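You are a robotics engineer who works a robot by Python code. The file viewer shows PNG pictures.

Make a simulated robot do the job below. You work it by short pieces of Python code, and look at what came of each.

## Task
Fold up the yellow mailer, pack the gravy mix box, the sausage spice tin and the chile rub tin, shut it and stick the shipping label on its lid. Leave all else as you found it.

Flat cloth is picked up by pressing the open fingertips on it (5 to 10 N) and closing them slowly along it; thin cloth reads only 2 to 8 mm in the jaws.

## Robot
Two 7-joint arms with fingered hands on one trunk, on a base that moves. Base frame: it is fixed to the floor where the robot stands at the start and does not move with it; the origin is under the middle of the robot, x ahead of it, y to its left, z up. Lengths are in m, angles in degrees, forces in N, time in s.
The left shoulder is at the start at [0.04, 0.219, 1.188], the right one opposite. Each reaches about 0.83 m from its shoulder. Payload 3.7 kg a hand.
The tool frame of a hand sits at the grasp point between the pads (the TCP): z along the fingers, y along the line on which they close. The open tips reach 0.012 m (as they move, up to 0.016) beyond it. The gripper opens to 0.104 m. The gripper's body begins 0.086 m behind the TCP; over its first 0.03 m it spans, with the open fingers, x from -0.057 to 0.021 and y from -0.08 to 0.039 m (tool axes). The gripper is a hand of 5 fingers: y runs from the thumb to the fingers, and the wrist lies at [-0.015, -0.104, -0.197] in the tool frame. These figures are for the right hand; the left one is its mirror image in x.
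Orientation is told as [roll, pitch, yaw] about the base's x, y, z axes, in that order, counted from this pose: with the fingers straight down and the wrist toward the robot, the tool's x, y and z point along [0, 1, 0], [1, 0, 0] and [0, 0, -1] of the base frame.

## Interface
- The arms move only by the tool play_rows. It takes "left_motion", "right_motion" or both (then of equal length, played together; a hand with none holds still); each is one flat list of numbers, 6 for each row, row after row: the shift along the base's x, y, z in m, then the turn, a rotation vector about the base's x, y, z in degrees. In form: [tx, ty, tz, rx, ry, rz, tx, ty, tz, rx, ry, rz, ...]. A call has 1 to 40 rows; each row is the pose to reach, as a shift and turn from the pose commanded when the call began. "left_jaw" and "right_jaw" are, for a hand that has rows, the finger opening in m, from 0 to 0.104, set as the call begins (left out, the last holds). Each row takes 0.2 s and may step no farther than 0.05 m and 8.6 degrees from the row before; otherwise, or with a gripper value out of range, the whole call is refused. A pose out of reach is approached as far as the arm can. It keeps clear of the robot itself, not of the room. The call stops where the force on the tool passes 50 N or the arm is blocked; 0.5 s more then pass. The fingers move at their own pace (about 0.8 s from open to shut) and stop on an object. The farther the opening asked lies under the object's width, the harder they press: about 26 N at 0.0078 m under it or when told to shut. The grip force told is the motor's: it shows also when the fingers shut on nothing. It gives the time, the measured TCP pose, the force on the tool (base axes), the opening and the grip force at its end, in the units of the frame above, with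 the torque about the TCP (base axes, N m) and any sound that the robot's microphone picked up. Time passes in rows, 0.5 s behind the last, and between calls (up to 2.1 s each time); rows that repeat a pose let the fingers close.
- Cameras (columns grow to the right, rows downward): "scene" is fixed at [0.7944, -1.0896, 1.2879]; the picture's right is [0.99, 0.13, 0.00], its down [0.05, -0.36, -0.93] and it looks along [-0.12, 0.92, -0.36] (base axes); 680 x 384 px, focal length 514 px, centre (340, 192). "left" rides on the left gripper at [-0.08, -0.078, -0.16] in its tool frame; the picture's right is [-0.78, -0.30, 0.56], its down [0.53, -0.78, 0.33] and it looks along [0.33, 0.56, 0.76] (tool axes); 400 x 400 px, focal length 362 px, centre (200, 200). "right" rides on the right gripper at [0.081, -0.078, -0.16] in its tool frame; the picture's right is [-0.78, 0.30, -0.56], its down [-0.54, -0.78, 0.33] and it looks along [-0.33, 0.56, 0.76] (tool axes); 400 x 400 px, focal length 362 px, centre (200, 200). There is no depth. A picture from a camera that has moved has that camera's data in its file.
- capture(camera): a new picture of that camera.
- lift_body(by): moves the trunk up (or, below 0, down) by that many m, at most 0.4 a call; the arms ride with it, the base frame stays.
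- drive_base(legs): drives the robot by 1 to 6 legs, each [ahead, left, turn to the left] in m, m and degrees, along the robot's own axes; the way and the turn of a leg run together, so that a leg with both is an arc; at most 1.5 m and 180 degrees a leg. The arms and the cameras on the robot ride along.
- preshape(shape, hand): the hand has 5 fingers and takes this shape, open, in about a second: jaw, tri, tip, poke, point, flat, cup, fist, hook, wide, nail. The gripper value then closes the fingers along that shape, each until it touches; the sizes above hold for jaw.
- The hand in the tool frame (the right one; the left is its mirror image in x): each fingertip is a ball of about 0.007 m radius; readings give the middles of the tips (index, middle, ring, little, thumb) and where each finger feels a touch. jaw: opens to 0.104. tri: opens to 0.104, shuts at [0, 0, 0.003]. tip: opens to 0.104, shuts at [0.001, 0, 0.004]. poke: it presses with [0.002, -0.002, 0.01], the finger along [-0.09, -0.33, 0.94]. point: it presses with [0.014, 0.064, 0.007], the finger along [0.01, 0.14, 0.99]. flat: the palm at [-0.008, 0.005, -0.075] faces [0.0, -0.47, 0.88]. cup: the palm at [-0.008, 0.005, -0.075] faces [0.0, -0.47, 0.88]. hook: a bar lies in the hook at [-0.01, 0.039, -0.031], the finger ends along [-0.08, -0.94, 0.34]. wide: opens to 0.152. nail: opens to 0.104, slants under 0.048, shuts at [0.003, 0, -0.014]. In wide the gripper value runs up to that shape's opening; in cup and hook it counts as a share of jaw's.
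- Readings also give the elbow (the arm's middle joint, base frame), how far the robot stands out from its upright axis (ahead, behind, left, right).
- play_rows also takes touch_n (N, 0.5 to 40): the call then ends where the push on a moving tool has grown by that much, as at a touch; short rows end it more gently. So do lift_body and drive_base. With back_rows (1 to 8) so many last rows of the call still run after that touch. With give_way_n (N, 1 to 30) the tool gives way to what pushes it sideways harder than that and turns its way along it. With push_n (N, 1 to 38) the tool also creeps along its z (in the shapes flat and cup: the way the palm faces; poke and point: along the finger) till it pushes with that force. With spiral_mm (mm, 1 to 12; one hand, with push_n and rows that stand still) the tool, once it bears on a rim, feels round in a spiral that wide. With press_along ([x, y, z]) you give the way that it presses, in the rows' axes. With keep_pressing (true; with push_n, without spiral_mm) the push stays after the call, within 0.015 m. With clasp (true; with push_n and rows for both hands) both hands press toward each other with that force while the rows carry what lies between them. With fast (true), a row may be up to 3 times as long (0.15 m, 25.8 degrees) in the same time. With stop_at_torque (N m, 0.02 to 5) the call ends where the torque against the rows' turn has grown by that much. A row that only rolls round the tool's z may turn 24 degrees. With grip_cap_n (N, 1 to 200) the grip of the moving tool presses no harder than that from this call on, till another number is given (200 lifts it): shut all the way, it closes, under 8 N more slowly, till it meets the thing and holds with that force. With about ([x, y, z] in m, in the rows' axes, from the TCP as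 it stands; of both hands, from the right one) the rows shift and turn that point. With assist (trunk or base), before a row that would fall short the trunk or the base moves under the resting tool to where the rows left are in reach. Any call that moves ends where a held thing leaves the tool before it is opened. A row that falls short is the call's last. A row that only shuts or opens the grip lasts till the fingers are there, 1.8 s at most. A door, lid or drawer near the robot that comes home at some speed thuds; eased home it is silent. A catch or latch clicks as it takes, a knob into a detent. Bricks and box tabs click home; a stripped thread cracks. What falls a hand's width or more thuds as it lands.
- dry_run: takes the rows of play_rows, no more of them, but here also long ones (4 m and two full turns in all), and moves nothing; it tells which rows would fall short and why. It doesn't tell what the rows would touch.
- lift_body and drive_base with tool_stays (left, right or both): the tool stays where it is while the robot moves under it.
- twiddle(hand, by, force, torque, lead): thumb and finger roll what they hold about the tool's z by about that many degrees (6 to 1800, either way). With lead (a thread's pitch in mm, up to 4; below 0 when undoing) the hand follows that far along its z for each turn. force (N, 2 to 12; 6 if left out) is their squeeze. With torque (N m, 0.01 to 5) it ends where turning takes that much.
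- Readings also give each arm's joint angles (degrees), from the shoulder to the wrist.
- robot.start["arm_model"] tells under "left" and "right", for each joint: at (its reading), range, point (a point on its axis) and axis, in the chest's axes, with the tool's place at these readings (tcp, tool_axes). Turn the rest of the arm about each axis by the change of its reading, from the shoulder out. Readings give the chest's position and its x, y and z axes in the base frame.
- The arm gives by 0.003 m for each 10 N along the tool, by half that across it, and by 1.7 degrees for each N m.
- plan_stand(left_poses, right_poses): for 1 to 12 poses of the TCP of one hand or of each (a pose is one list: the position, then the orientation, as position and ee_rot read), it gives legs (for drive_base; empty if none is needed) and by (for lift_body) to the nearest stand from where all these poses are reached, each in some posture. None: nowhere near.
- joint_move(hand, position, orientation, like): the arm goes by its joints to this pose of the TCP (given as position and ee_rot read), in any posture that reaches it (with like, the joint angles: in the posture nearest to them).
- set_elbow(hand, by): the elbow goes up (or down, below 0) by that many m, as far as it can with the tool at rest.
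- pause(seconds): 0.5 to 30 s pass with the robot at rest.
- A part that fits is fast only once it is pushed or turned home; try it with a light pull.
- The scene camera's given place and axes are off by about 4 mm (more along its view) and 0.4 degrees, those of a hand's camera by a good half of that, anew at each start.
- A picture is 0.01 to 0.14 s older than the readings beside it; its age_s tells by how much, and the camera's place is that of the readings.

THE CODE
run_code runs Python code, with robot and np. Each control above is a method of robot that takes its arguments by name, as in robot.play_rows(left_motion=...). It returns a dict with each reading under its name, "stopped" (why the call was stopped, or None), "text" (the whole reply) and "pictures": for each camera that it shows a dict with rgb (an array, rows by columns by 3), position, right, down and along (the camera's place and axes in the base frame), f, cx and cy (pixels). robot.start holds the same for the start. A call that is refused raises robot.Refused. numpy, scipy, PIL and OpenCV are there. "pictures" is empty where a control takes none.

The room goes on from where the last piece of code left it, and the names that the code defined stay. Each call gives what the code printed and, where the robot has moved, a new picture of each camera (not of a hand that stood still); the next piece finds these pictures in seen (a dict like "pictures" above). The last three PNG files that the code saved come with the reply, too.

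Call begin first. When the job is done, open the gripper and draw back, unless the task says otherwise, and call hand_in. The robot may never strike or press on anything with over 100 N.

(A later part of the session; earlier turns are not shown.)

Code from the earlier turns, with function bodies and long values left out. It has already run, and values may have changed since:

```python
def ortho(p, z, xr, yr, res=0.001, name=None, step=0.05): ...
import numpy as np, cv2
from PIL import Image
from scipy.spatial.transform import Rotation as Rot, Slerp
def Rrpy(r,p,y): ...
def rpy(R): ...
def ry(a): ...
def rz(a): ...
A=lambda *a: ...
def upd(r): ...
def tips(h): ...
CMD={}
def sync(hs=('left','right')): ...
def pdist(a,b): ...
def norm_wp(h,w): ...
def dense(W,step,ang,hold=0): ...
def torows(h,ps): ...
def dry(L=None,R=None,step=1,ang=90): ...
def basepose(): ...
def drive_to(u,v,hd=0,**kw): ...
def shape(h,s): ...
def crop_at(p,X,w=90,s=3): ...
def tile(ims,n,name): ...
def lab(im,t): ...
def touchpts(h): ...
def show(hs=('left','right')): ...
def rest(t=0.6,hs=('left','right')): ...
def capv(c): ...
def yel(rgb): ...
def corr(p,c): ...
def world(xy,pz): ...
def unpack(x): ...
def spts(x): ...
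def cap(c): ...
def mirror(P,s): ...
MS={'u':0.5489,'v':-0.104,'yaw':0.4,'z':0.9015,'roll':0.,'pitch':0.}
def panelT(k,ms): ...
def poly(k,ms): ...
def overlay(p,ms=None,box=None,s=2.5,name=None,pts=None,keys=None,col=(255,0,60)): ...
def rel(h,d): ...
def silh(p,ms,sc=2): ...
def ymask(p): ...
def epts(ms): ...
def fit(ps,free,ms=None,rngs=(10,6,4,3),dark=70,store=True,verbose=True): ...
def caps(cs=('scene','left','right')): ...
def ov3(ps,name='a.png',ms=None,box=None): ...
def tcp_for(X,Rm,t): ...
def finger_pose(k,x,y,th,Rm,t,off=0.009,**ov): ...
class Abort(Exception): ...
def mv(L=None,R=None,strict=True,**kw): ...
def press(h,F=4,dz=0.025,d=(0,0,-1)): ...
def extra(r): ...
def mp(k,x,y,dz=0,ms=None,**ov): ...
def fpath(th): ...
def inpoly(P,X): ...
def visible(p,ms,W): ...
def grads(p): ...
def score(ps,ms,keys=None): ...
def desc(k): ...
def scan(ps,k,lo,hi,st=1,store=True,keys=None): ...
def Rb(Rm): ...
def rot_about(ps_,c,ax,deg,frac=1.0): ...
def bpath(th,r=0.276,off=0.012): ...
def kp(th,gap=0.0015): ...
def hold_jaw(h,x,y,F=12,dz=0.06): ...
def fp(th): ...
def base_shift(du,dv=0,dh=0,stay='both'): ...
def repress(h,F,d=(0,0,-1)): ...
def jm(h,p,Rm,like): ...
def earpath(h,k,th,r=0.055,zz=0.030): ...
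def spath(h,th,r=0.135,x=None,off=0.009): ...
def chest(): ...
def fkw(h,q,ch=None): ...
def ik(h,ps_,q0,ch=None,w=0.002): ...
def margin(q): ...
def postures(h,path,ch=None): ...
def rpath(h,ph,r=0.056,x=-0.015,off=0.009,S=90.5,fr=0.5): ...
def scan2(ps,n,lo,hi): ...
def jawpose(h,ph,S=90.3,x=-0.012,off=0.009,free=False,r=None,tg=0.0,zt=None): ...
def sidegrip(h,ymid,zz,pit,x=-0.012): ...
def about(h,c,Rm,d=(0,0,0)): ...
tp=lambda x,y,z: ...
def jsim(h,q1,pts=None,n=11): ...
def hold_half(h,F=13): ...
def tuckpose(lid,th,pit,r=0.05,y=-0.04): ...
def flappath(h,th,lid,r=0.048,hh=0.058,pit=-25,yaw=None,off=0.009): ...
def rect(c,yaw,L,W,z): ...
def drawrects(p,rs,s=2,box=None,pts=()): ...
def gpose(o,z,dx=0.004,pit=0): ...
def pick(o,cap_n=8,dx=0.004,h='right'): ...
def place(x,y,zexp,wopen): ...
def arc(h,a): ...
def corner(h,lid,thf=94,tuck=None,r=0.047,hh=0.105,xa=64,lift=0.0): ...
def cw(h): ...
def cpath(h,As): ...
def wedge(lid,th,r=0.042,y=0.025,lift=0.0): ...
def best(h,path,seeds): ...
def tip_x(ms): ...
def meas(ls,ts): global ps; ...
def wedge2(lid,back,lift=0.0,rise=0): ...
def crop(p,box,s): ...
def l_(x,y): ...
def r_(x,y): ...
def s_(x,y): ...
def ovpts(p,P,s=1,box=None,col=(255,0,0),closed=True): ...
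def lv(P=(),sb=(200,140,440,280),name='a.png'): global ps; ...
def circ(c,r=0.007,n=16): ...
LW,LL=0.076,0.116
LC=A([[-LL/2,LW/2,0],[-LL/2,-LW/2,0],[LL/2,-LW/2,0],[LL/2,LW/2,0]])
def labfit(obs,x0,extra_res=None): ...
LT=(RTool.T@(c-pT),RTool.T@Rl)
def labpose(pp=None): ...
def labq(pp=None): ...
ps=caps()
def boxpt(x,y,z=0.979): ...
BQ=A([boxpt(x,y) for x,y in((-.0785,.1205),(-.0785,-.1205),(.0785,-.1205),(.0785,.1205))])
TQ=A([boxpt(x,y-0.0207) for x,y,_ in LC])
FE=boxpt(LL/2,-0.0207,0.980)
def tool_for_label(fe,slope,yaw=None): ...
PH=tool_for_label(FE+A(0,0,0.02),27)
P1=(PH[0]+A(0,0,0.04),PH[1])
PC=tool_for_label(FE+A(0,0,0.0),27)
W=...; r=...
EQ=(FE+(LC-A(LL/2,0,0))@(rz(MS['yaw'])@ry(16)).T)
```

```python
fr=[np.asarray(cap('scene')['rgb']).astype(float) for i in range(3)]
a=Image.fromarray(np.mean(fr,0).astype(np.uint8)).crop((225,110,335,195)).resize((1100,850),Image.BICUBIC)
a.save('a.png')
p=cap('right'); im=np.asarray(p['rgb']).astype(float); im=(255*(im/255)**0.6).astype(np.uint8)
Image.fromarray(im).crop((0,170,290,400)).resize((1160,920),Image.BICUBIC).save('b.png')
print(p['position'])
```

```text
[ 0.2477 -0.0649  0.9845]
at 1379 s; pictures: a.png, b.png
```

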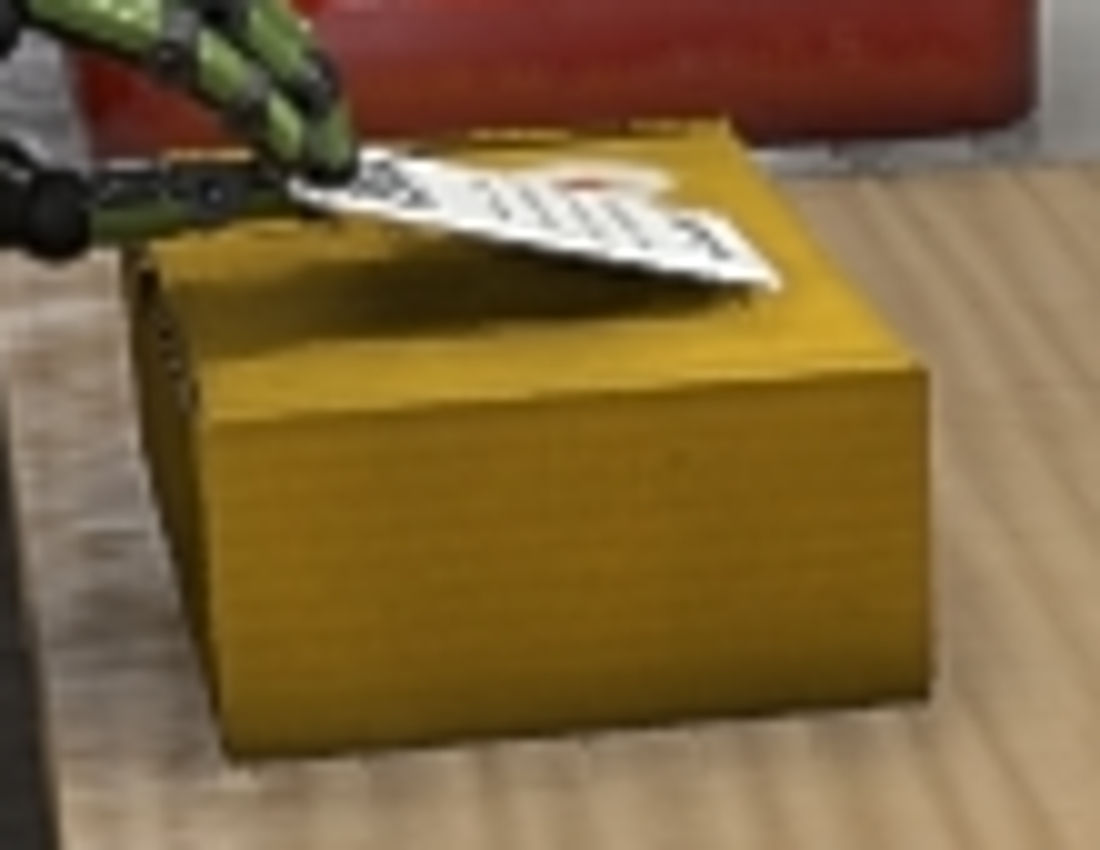

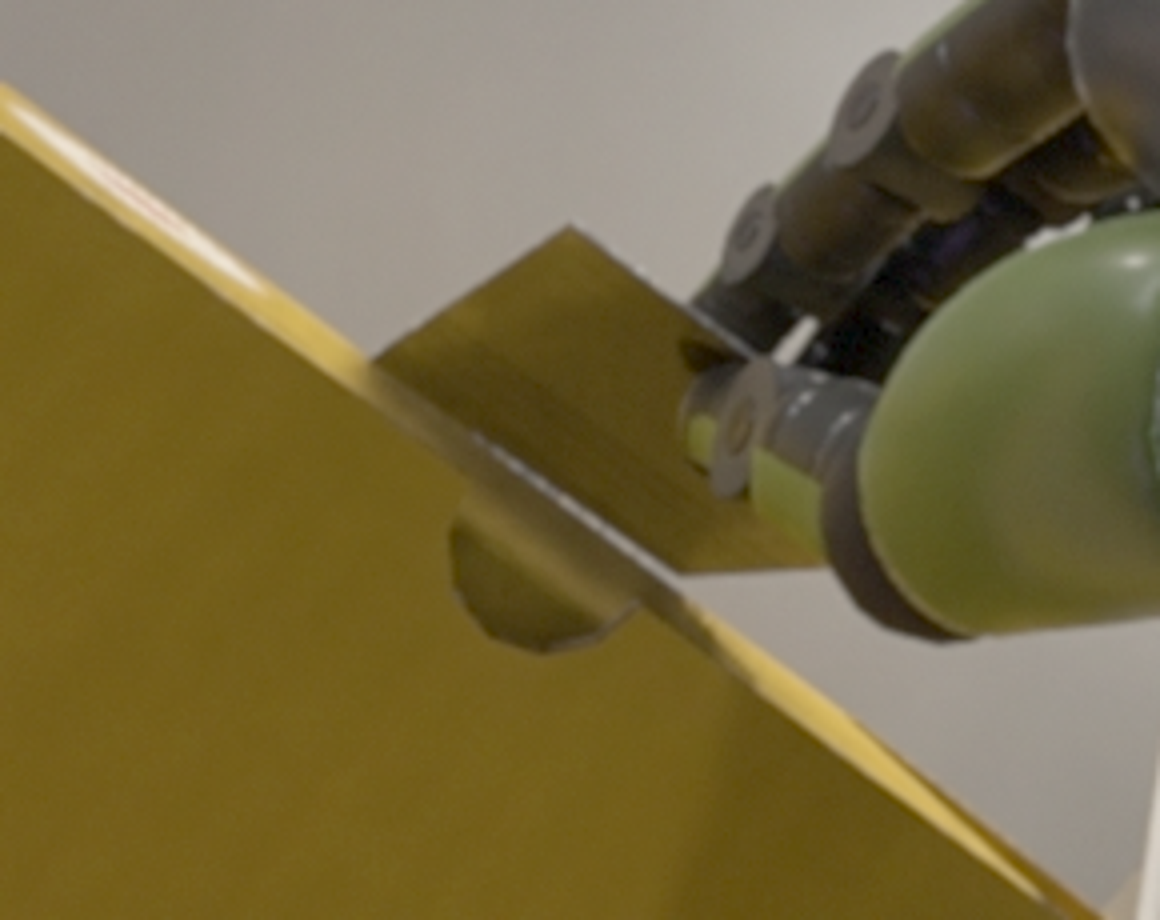

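```python
sync('right')
p0,Rm0=CMD['right']
Q=Rot.from_rotvec(np.radians(2.5)*(rz(MS['yaw'])@ry(16))[:,0]).as_matrix()
mv(R=[(p0+A(-0.001,0,-0.001),Q@Rm0)],ang=1,step=0.002)
PK=A(-0.002,-0.002,0.01)
RL=Rrpy(0,-15,-60)
PIN=boxpt(LL/2-0.013,-0.0207,0.9835)
W=[(tcp_for(PIN+A(0,0.03,0.08),RL,PK),RL),(tcp_for(PIN+A(0,0,0.015),RL,PK),RL)]
r=dry(L=W+[(tcp_for(PIN,RL,PK),RL)])
if 'every row' in r['text']:
    mv(L=W,step=0.012)
print(tips('left'))
lv([TQ],(200,80,340,180))
```

```text
R p [ 0.4325 -0.1178  1.0095] rpy [-14.2 -68.7  20.2] F [ 0.1 -0.   0.7] w 0.0 gf 25.9 jaw q [34, 31, -73, 117, -63, -67, 85] touch [[0.435, -0.11, 1.0075], [0.4364, -0.1272, 1.0075], [0.4344, -0.1449, 1.0084], None, [0.4337, -0.1172, 1.0075]]
every row is in reach
left fingertips at the last pose, as now bent (base frame): [[0.528, 0.077, 0.992], [0.524, 0.095, 1.039], [0.53, 0.112, 1.046], [0.535, 0.123, 1.052], [0.516, 0.083, 1.033]]
L p [ 0.5234 -0.1171  1.0099] rpy [  0.  -14.9 -59.7] F [ 0.5  0.1 -0.4] w 0.0 gf 0.1 poke q [75, 19, -69, 73, 83, -50, -14] touch None
[[ 0.5211 -0.118   1.0077]
 [ 0.5235 -0.0989  1.055 ]
 [ 0.5348 -0.0861  1.0612]
 [ 0.5438 -0.0775  1.0678]
 [ 0.5118 -0.1078  1.0484]]
at 1383 s; pictures: scene, right, left, a.png
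```

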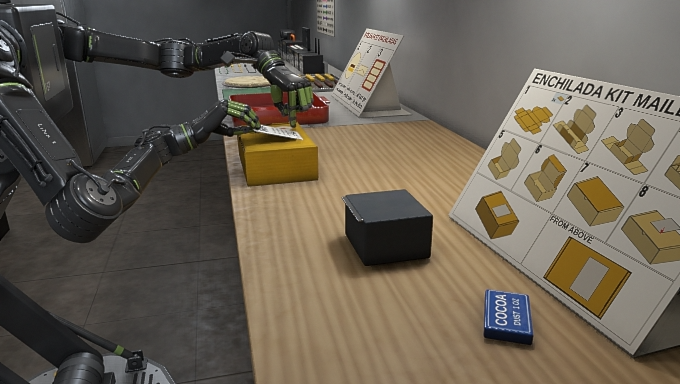

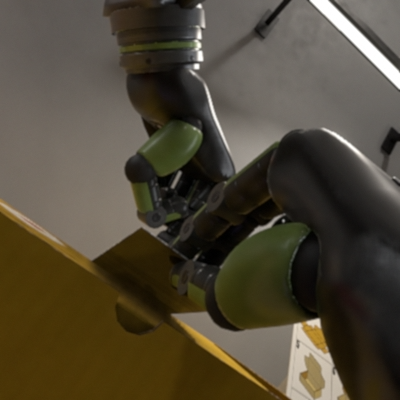

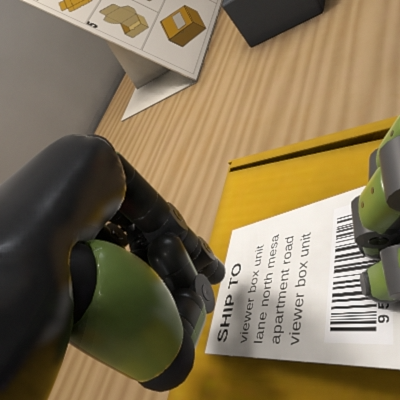

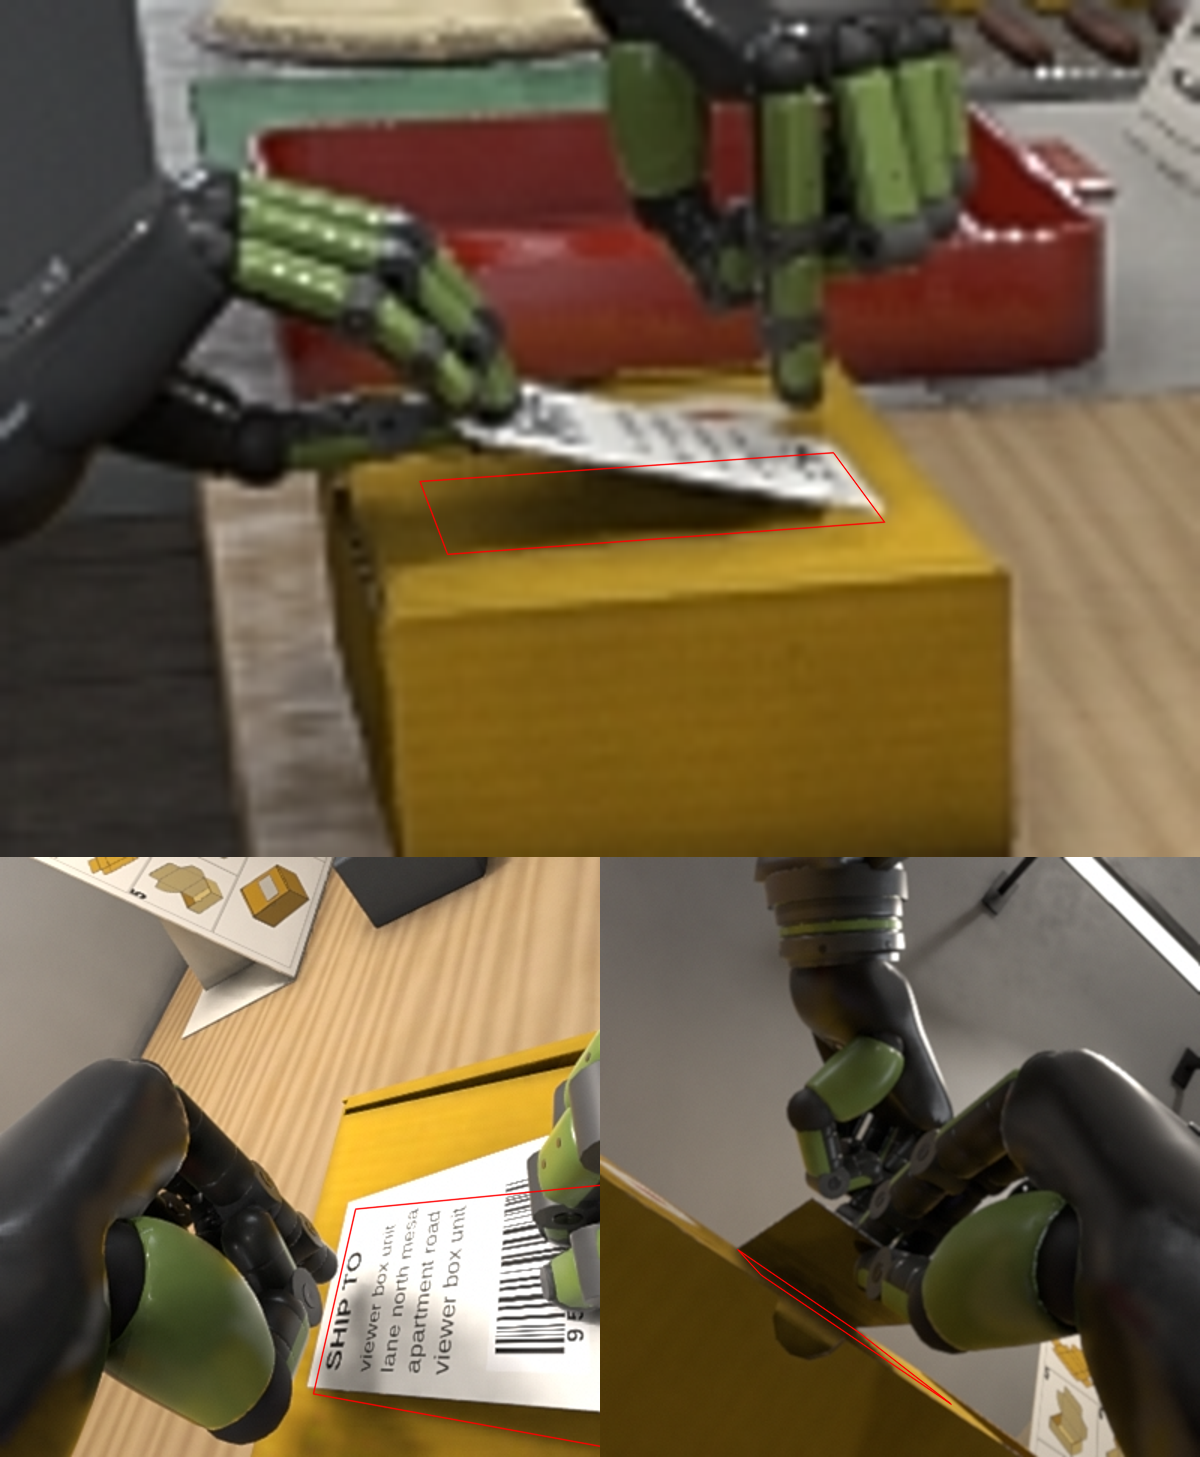

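```python
r=mv(L=[(tcp_for(PIN+A(0,0,0.006),RL,PK),RL)],step=0.002)
r=mv(L=[(tcp_for(PIN+A(0,0,-0.004),RL,PK),RL)],step=0.0007,touch_n=2.0); print(r['stopped'])
r=upd(robot.pause(seconds=0.8)); show(('left','right')); print(r['left_mean force'],r['right_mean force'],extra(r))
print(tips('left')[0])
lv([TQ],(200,80,340,180))
```

```text
L p [ 0.5226 -0.1179  0.9989] rpy [  0.  -14.9 -59.7] F [ 0.2  0.3 -0.6] w 0.0 gf 0.0 poke q [74, 19, -69, 73, 82, -49, -14] touch None
L p [ 0.5224 -0.1175  0.9942] rpy [  0.  -14.9 -59.7] F [ 0.3 -0.1  1.3] w 0.0 gf 0.1 poke q [74, 19, -69, 73, 82, -48, -14] touch [[0.5194, -0.1202, 0.9852], None, None, None, None]
stopped in row 14 (left hand): the force on the tool changed by as much as was asked; the commanded pose now lies on the row's line, as far along as the tool got
L p [ 0.5219 -0.1172  0.9935] rpy [ -0.  -15.  -59.7] F [ 0.1 -0.   0.8] w 0.0 gf 0.0 poke q [74, 19, -70, 73, 82, -48, -14] touch [[0.5237, -0.1288, 0.9846], None, None, None, None]
R p [ 0.4325 -0.1179  1.0092] rpy [-14.  -68.6  20.1] F [-0.2 -0.3  0.4] w 0.0 gf 26.2 jaw q [34, 31, -73, 116, -63, -67, 85] touch [[0.4357, -0.1108, 1.0068], [0.4357, -0.127, 1.0058], [0.435, -0.1454, 1.008], None, [0.4326, -0.1182, 1.0068]]
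[0.05, 0.01, 0.84] [-0.12, -0.34, 0.37] []
[ 0.5253 -0.1229  0.9913]
at 1388 s; pictures: scene, left, a.png
```

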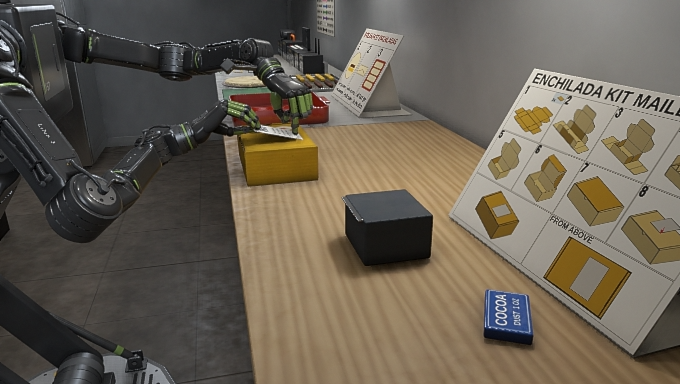

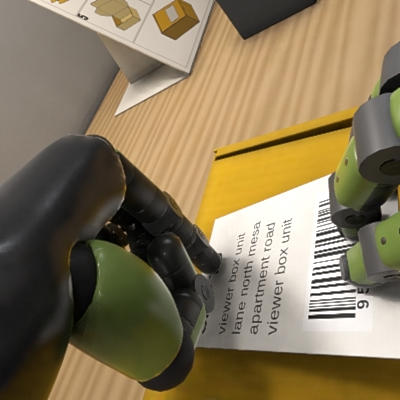

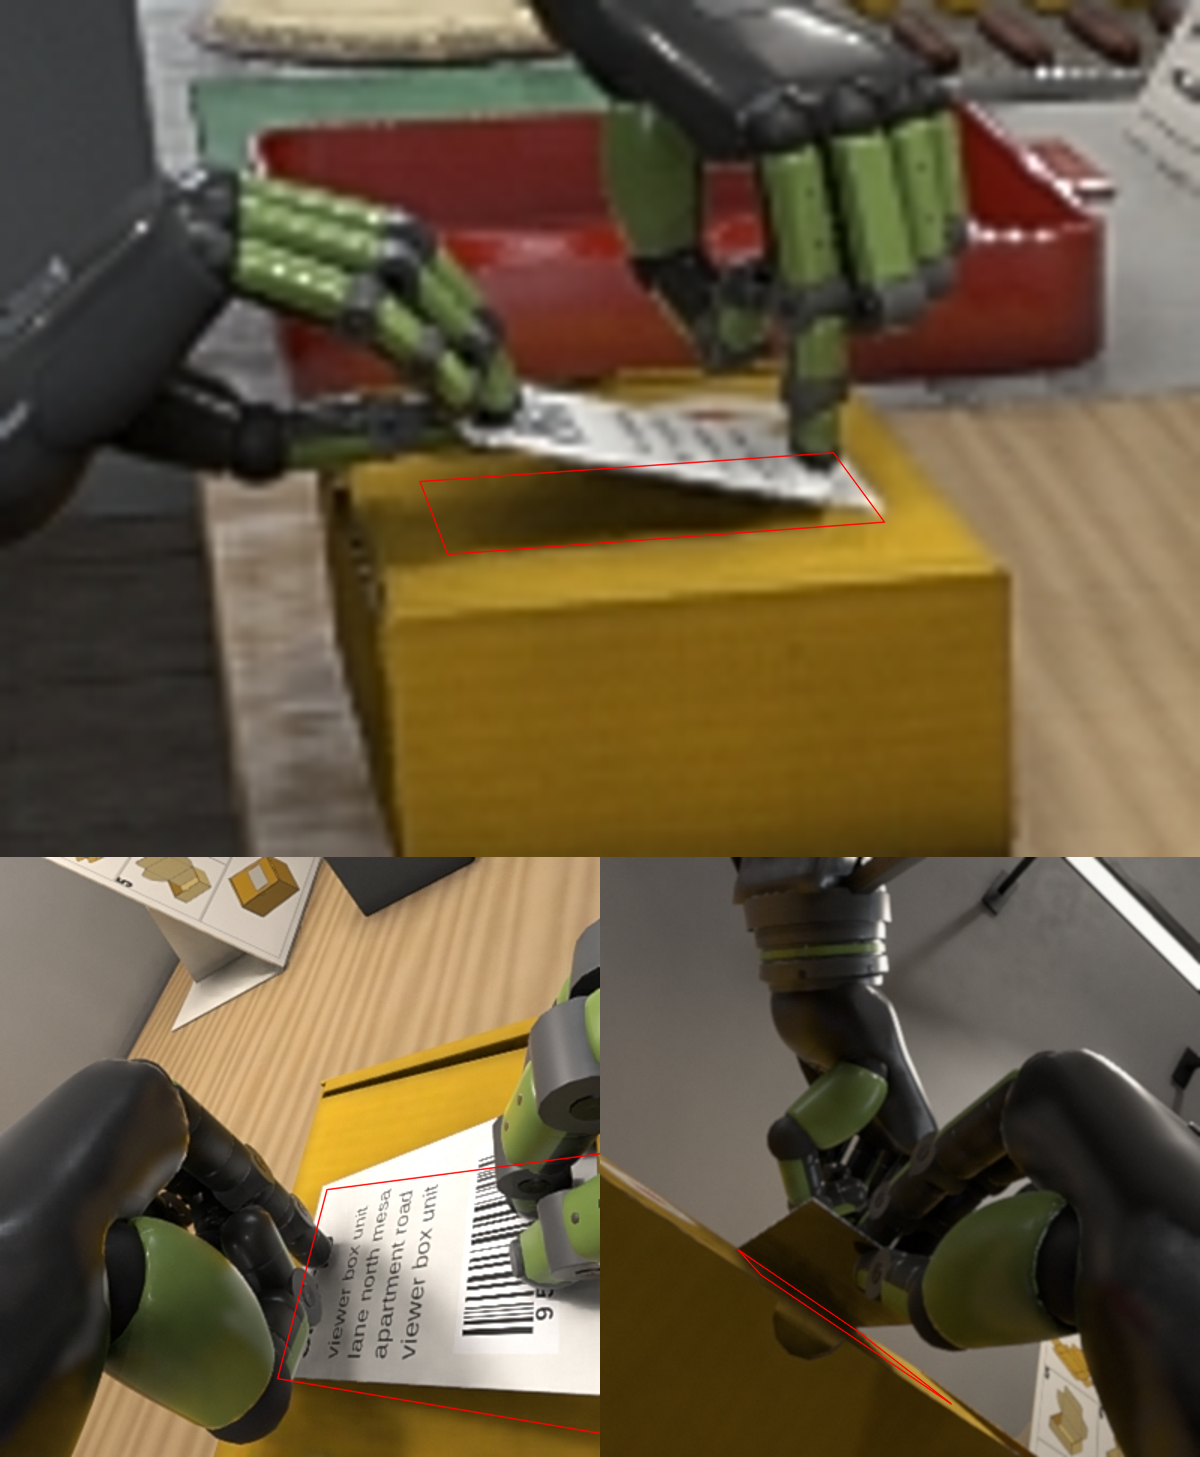

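```python
sync()
try:
    r=mv(R=[CMD['right']],rj=0.010,hold=5)
except Abort as e: print(e); sync()
print(tips('right'))
try:
    r=mv(R=[CMD['right'][0]+A(-0.001,0,-0.005)],L=[CMD['left'][0]+A(-0.001,0,-0.0015)],step=0.001)
except Abort as e: print(e); sync()
print(tips('right')[4],tips('left')[0])
lv([TQ],(200,80,340,180))
```

```text
R p [ 0.4326 -0.1178  1.009 ] rpy [-14.1 -68.5  20.2] F [-0.2 -0.2  0.1] w 0.0095 gf 0.1 jaw q [34, 31, -73, 116, -63, -67, 85] touch None
[[ 0.4403 -0.1098  1.0179]
 [ 0.4424 -0.1272  1.019 ]
 [ 0.44   -0.1445  1.0228]
 [ 0.4312 -0.1595  1.0298]
 [ 0.4314 -0.1198  0.9955]]
L p [ 0.522  -0.1181  0.9923] rpy [ -0.  -15.  -59.7] F [ 0.1  0.6 -0.3] w 0.0 gf 0.0 poke q [73, 19, -70, 73, 82, -48, -14] touch None
R p [ 0.4317 -0.1184  1.0025] rpy [-14.1 -68.5  20.2] F [ 0.3 -0.8 -0.3] w 0.0095 gf 0.0 jaw q [34, 31, -73, 116, -64, -67, 86] touch None
[ 0.4305 -0.1203  0.989 ] [ 0.5188 -0.1199  0.9888]
at 1392 s; pictures: scene, right, a.png
```

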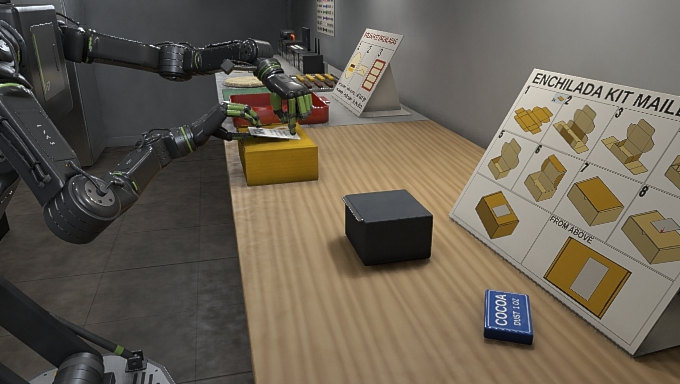

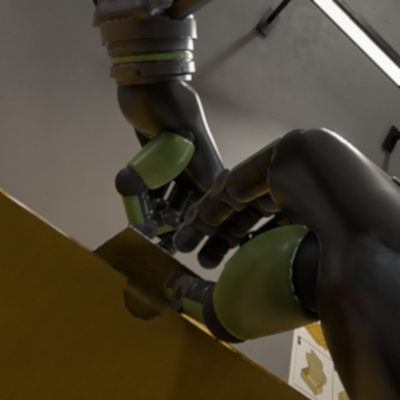

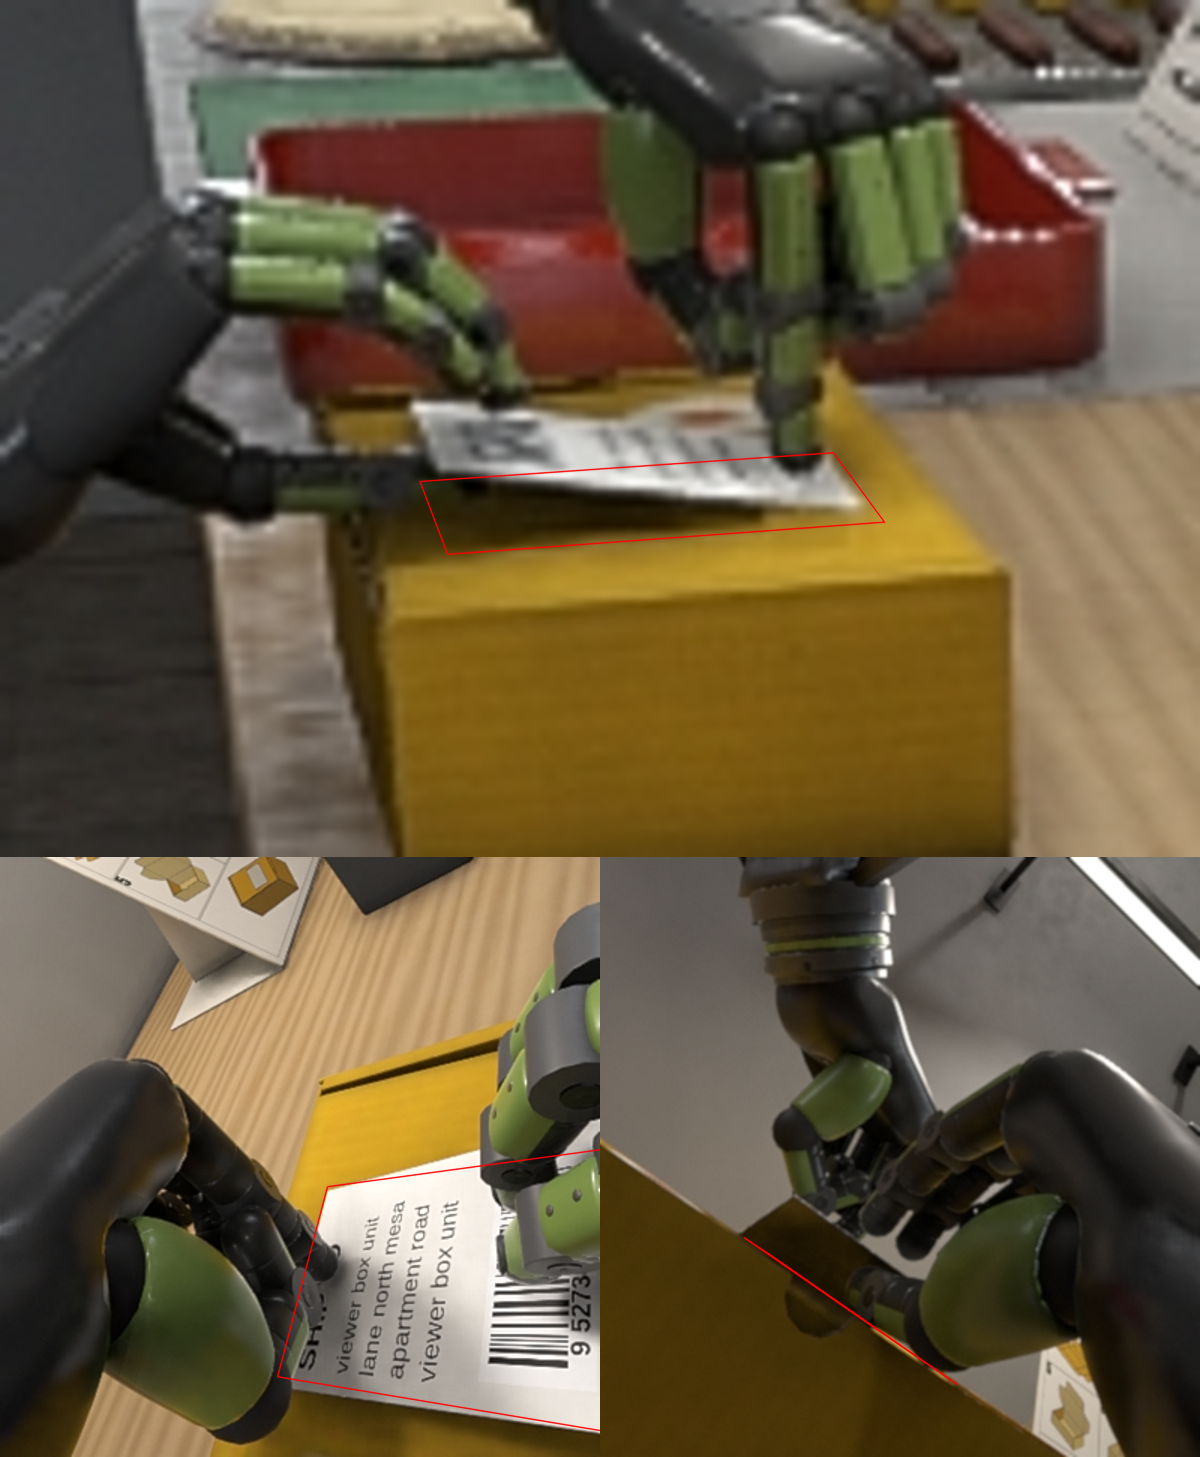

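```python
sync()
mv(L=[CMD['left'][0]+A(0,0,0.003)],step=0.001)
mv(R=[CMD['right'][0]+A(0.005,0,0.0005)],step=0.001)
ps=caps()
im=ortho(ps[1],0.980,(0.44,0.58),(-0.20,-0.04),res=0.0002,step=0.02)
def oq(Q,xr,yr,res): return np.round(np.c_[(yr[1]-Q[:,1])/res,(xr[1]-Q[:,0])/res]).astype(np.int32)
cv2.polylines(im,[oq(TQ,(0.44,0.58),(-0.20,-0.04),0.0002)],True,(255,0,0),1)
Image.fromarray(im).save('b.png')
lv([TQ],(200,80,340,180))
```

```text
L p [ 0.5217 -0.1187  0.9938] rpy [ -0.  -15.  -59.7] F [ 0.1 -0.   0.2] w 0.0 gf 0.0 poke q [74, 19, -69, 73, 82, -48, -14] touch None
R p [ 0.4366 -0.1187  1.0037] rpy [-14.1 -68.5  20.2] F [-0.1 -0.8  0.2] w 0.0095 gf 0.0 jaw q [34, 31, -72, 115, -64, -66, 86] touch None
at 1395 s; pictures: scene, right, left, b.png, a.png
```

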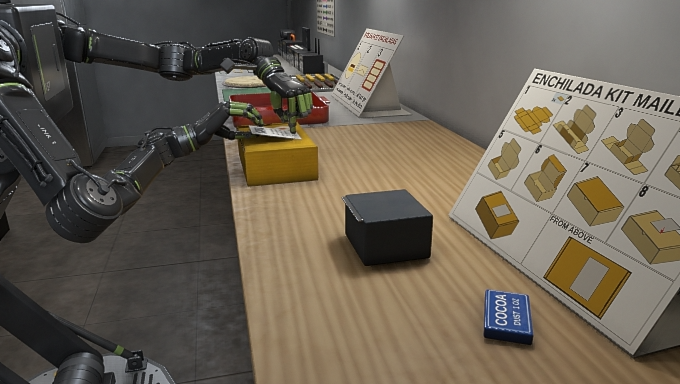

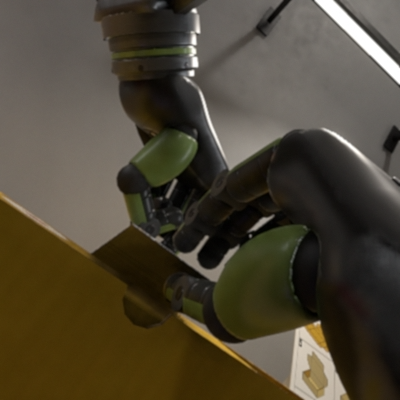

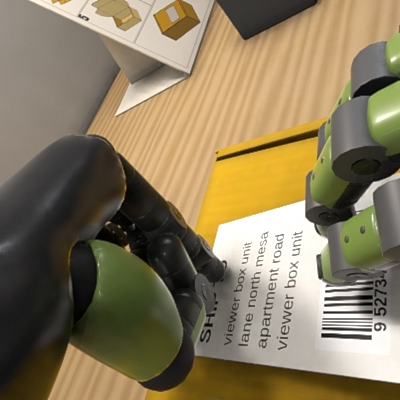

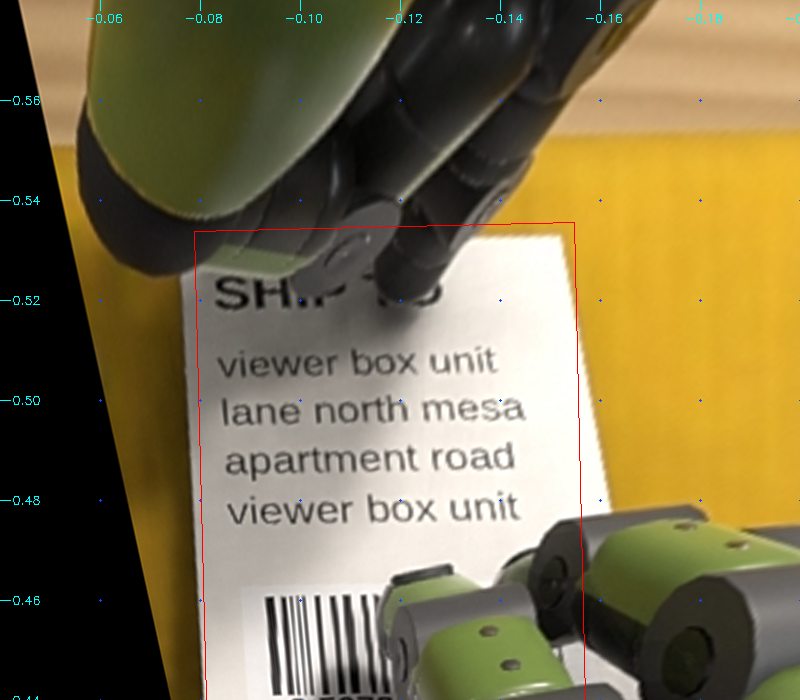

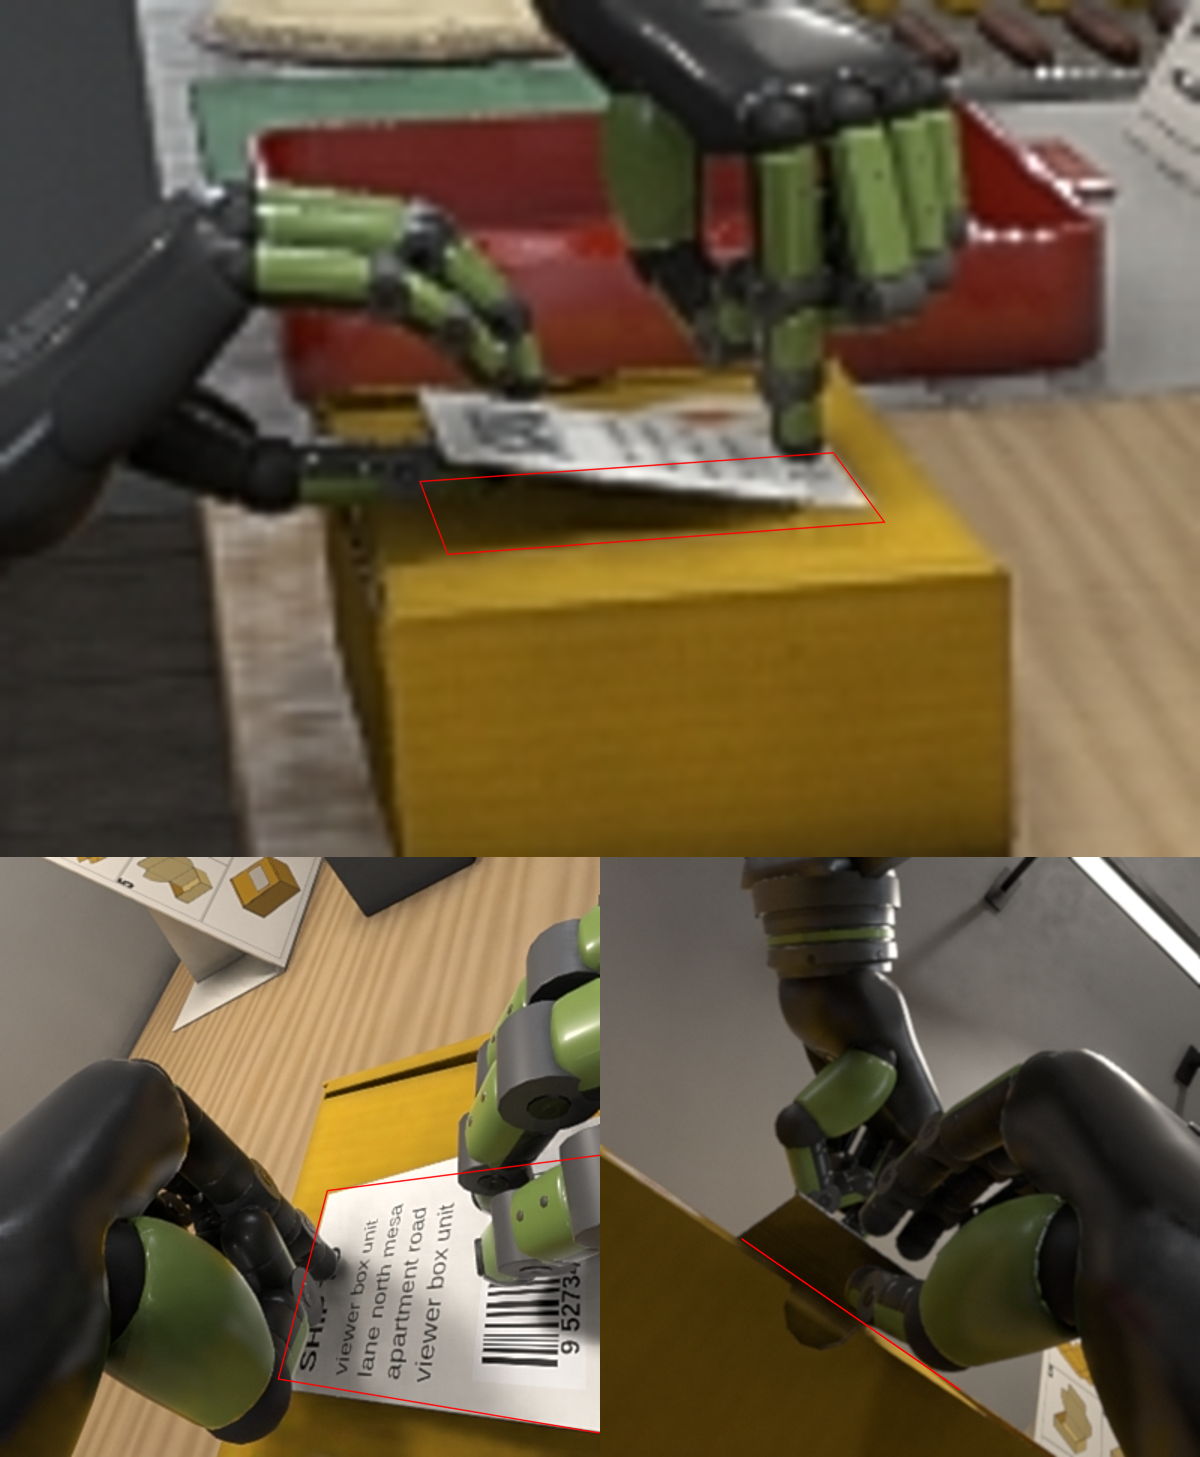

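```python
r=mv(L=[CMD['left'][0]+A(0.001,0,-0.0045)],step=0.0006,touch_n=2.0); print(r['stopped']); sync('left')
r=upd(robot.pause(seconds=0.6)); show(('left','right')); print(r['left_mean force'], tips('left')[0])
p0=CMD['right'][0]
try:
    mv(R=[p0+A(-0.02,0,0)],L=[CMD['left'][0]+A(0,0,-0.0005)],step=0.002)
except Abort as e: print(e); sync()
print(tips('right')[4],tips('left')[0])
lv([TQ],(200,80,340,180))
```

```text
L p [ 0.5242 -0.1166  0.9919] rpy [ -0.  -15.  -59.7] F [1.2 0.3 1.8] w 0.0 gf 0.0 poke q [73, 19, -69, 73, 82, -48, -14] touch [[0.5228, -0.1249, 0.9825], None, None, None, None]
stopped in row 8 (left hand): the force on the tool changed by as much as was asked; the commanded pose now lies on the row's line, as far along as the tool got
L p [ 0.524  -0.1167  0.9917] rpy [ -0.  -15.  -59.7] F [-0.4  0.1  0.9] w 0.0 gf 0.1 poke q [73, 19, -69, 73, 82, -48, -14] touch [[0.5241, -0.1221, 0.9815], None, None, None, None]
R p [ 0.4365 -0.1188  1.0035] rpy [-14.1 -68.5  20.2] F [-0.1  0.3 -0.2] w 0.0095 gf 0.0 jaw q [34, 31, -72, 115, -64, -66, 86] touch None
[-0.4, -0.04, 0.89] [ 0.5227 -0.1198  0.9892]
L p [ 0.5224 -0.1187  0.9899] rpy [ -0.  -15.  -59.7] F [ 0.8 -0.3  1.8] w 0.0 gf 0.0 poke q [73, 19, -69, 73, 81, -48, -14] touch [[0.5197, -0.1267, 0.9798], None, None, None, None]
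R p [ 0.4155 -0.119   1.0029] rpy [-14.1 -68.5  20.2] F [ 0.4  0.5 -0.5] w 0.0095 gf 0.0 jaw q [32, 32, -73, 118, -65, -68, 85] touch None
[ 0.4143 -0.1209  0.9894] [ 0.5207 -0.12    0.9866]
at 1400 s; pictures: scene, right, left, a.png
```

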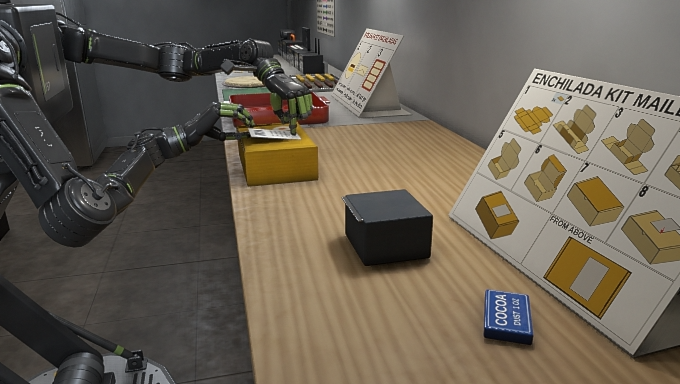

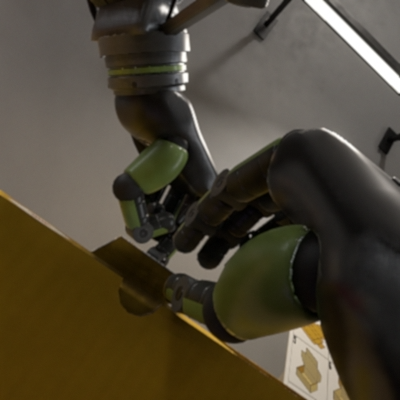

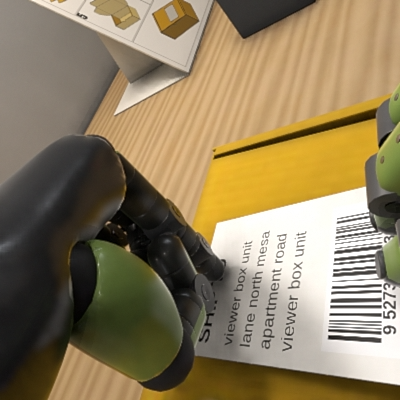

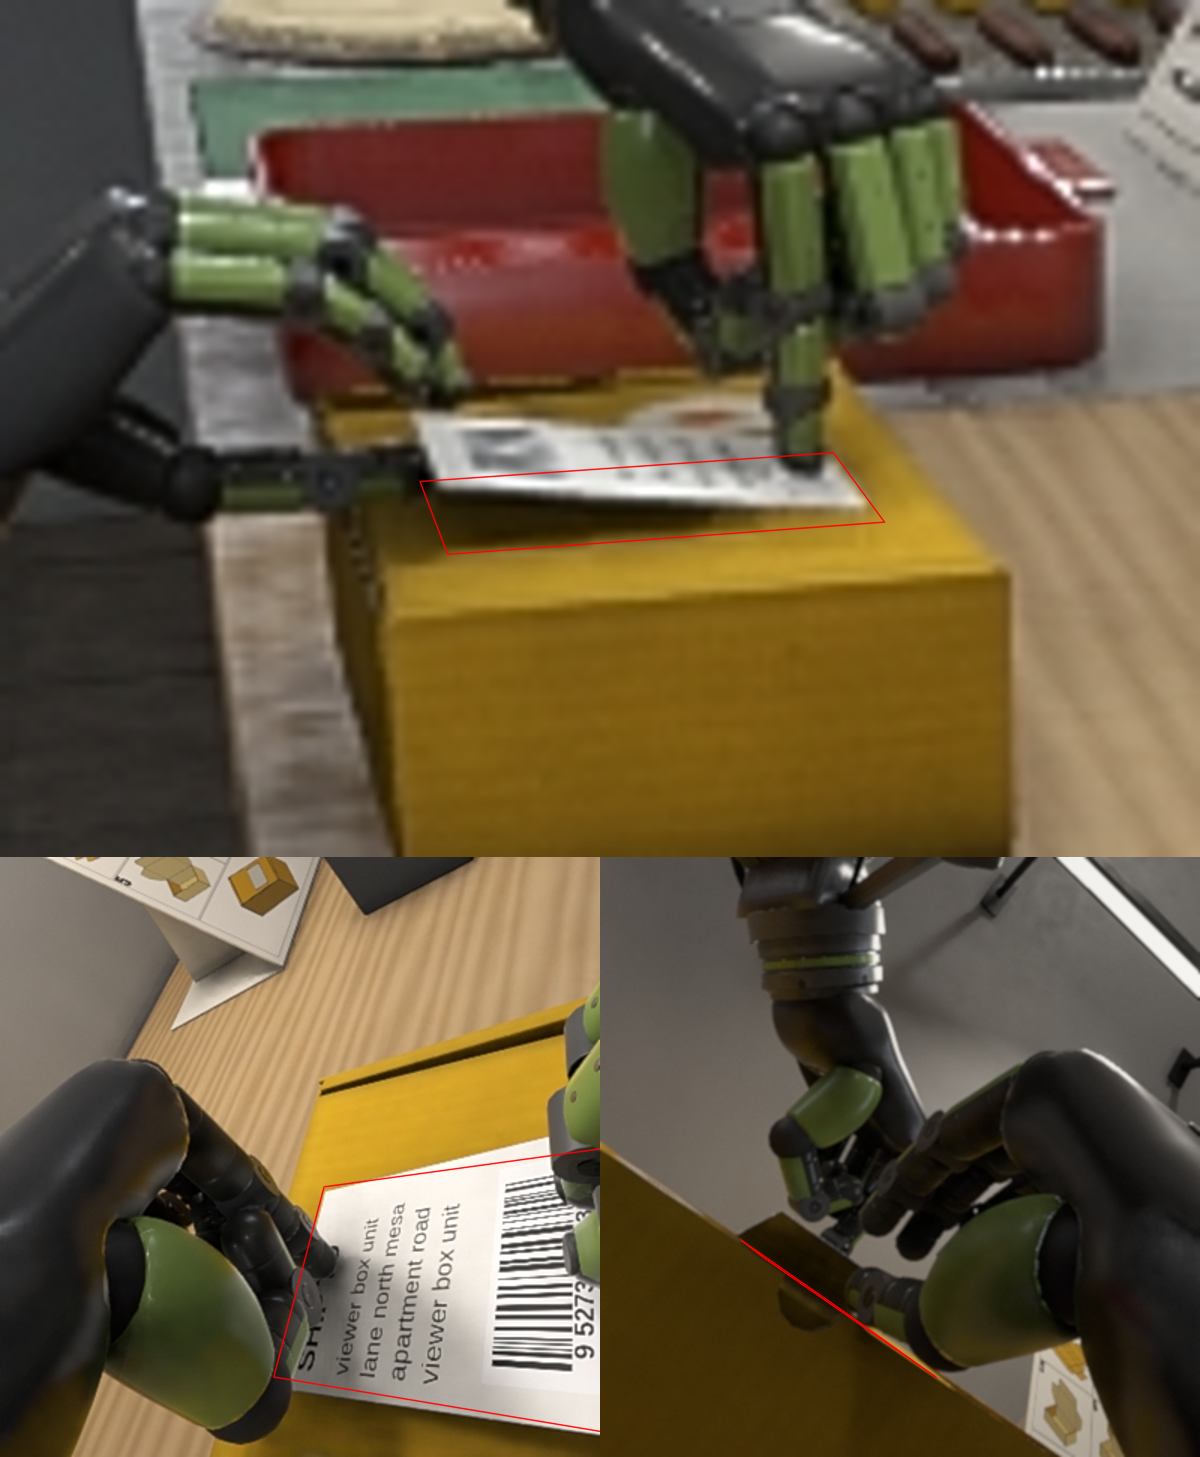

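```python
p0=CMD['right'][0]
try:
    r=mv(R=[p0+A(-0.012,0,0)],step=0.001)
    r=mv(R=[p0+A(-0.05,0,0.005),p0+A(-0.06,-0.01,0.06)],step=0.008)
except Abort as e: print(e); sync()
show('left')
lv([TQ],(200,80,340,180))
```

```text
R p [ 0.4041 -0.1188  1.0036] rpy [-14.1 -68.5  20.1] F [-0.1  1.1 -0.3] w 0.0095 gf 0.0 jaw q [31, 32, -74, 120, -66, -69, 84] touch None
R p [ 0.3565 -0.1303  1.0639] rpy [-14.1 -68.5  20.2] F [-0.8 -0.   0.8] w 0.0095 gf 0.1 jaw q [31, 34, -73, 136, -61, -75, 70] touch None
L p [ 0.5227 -0.1187  0.9896] rpy [ -0.  -15.  -59.7] F [ 0.5 -0.2 -0.3] w 0.0 gf 0.0 poke q [73, 19, -69, 73, 82, -48, -14] touch None
at 1405 s; pictures: scene, right, a.png
```

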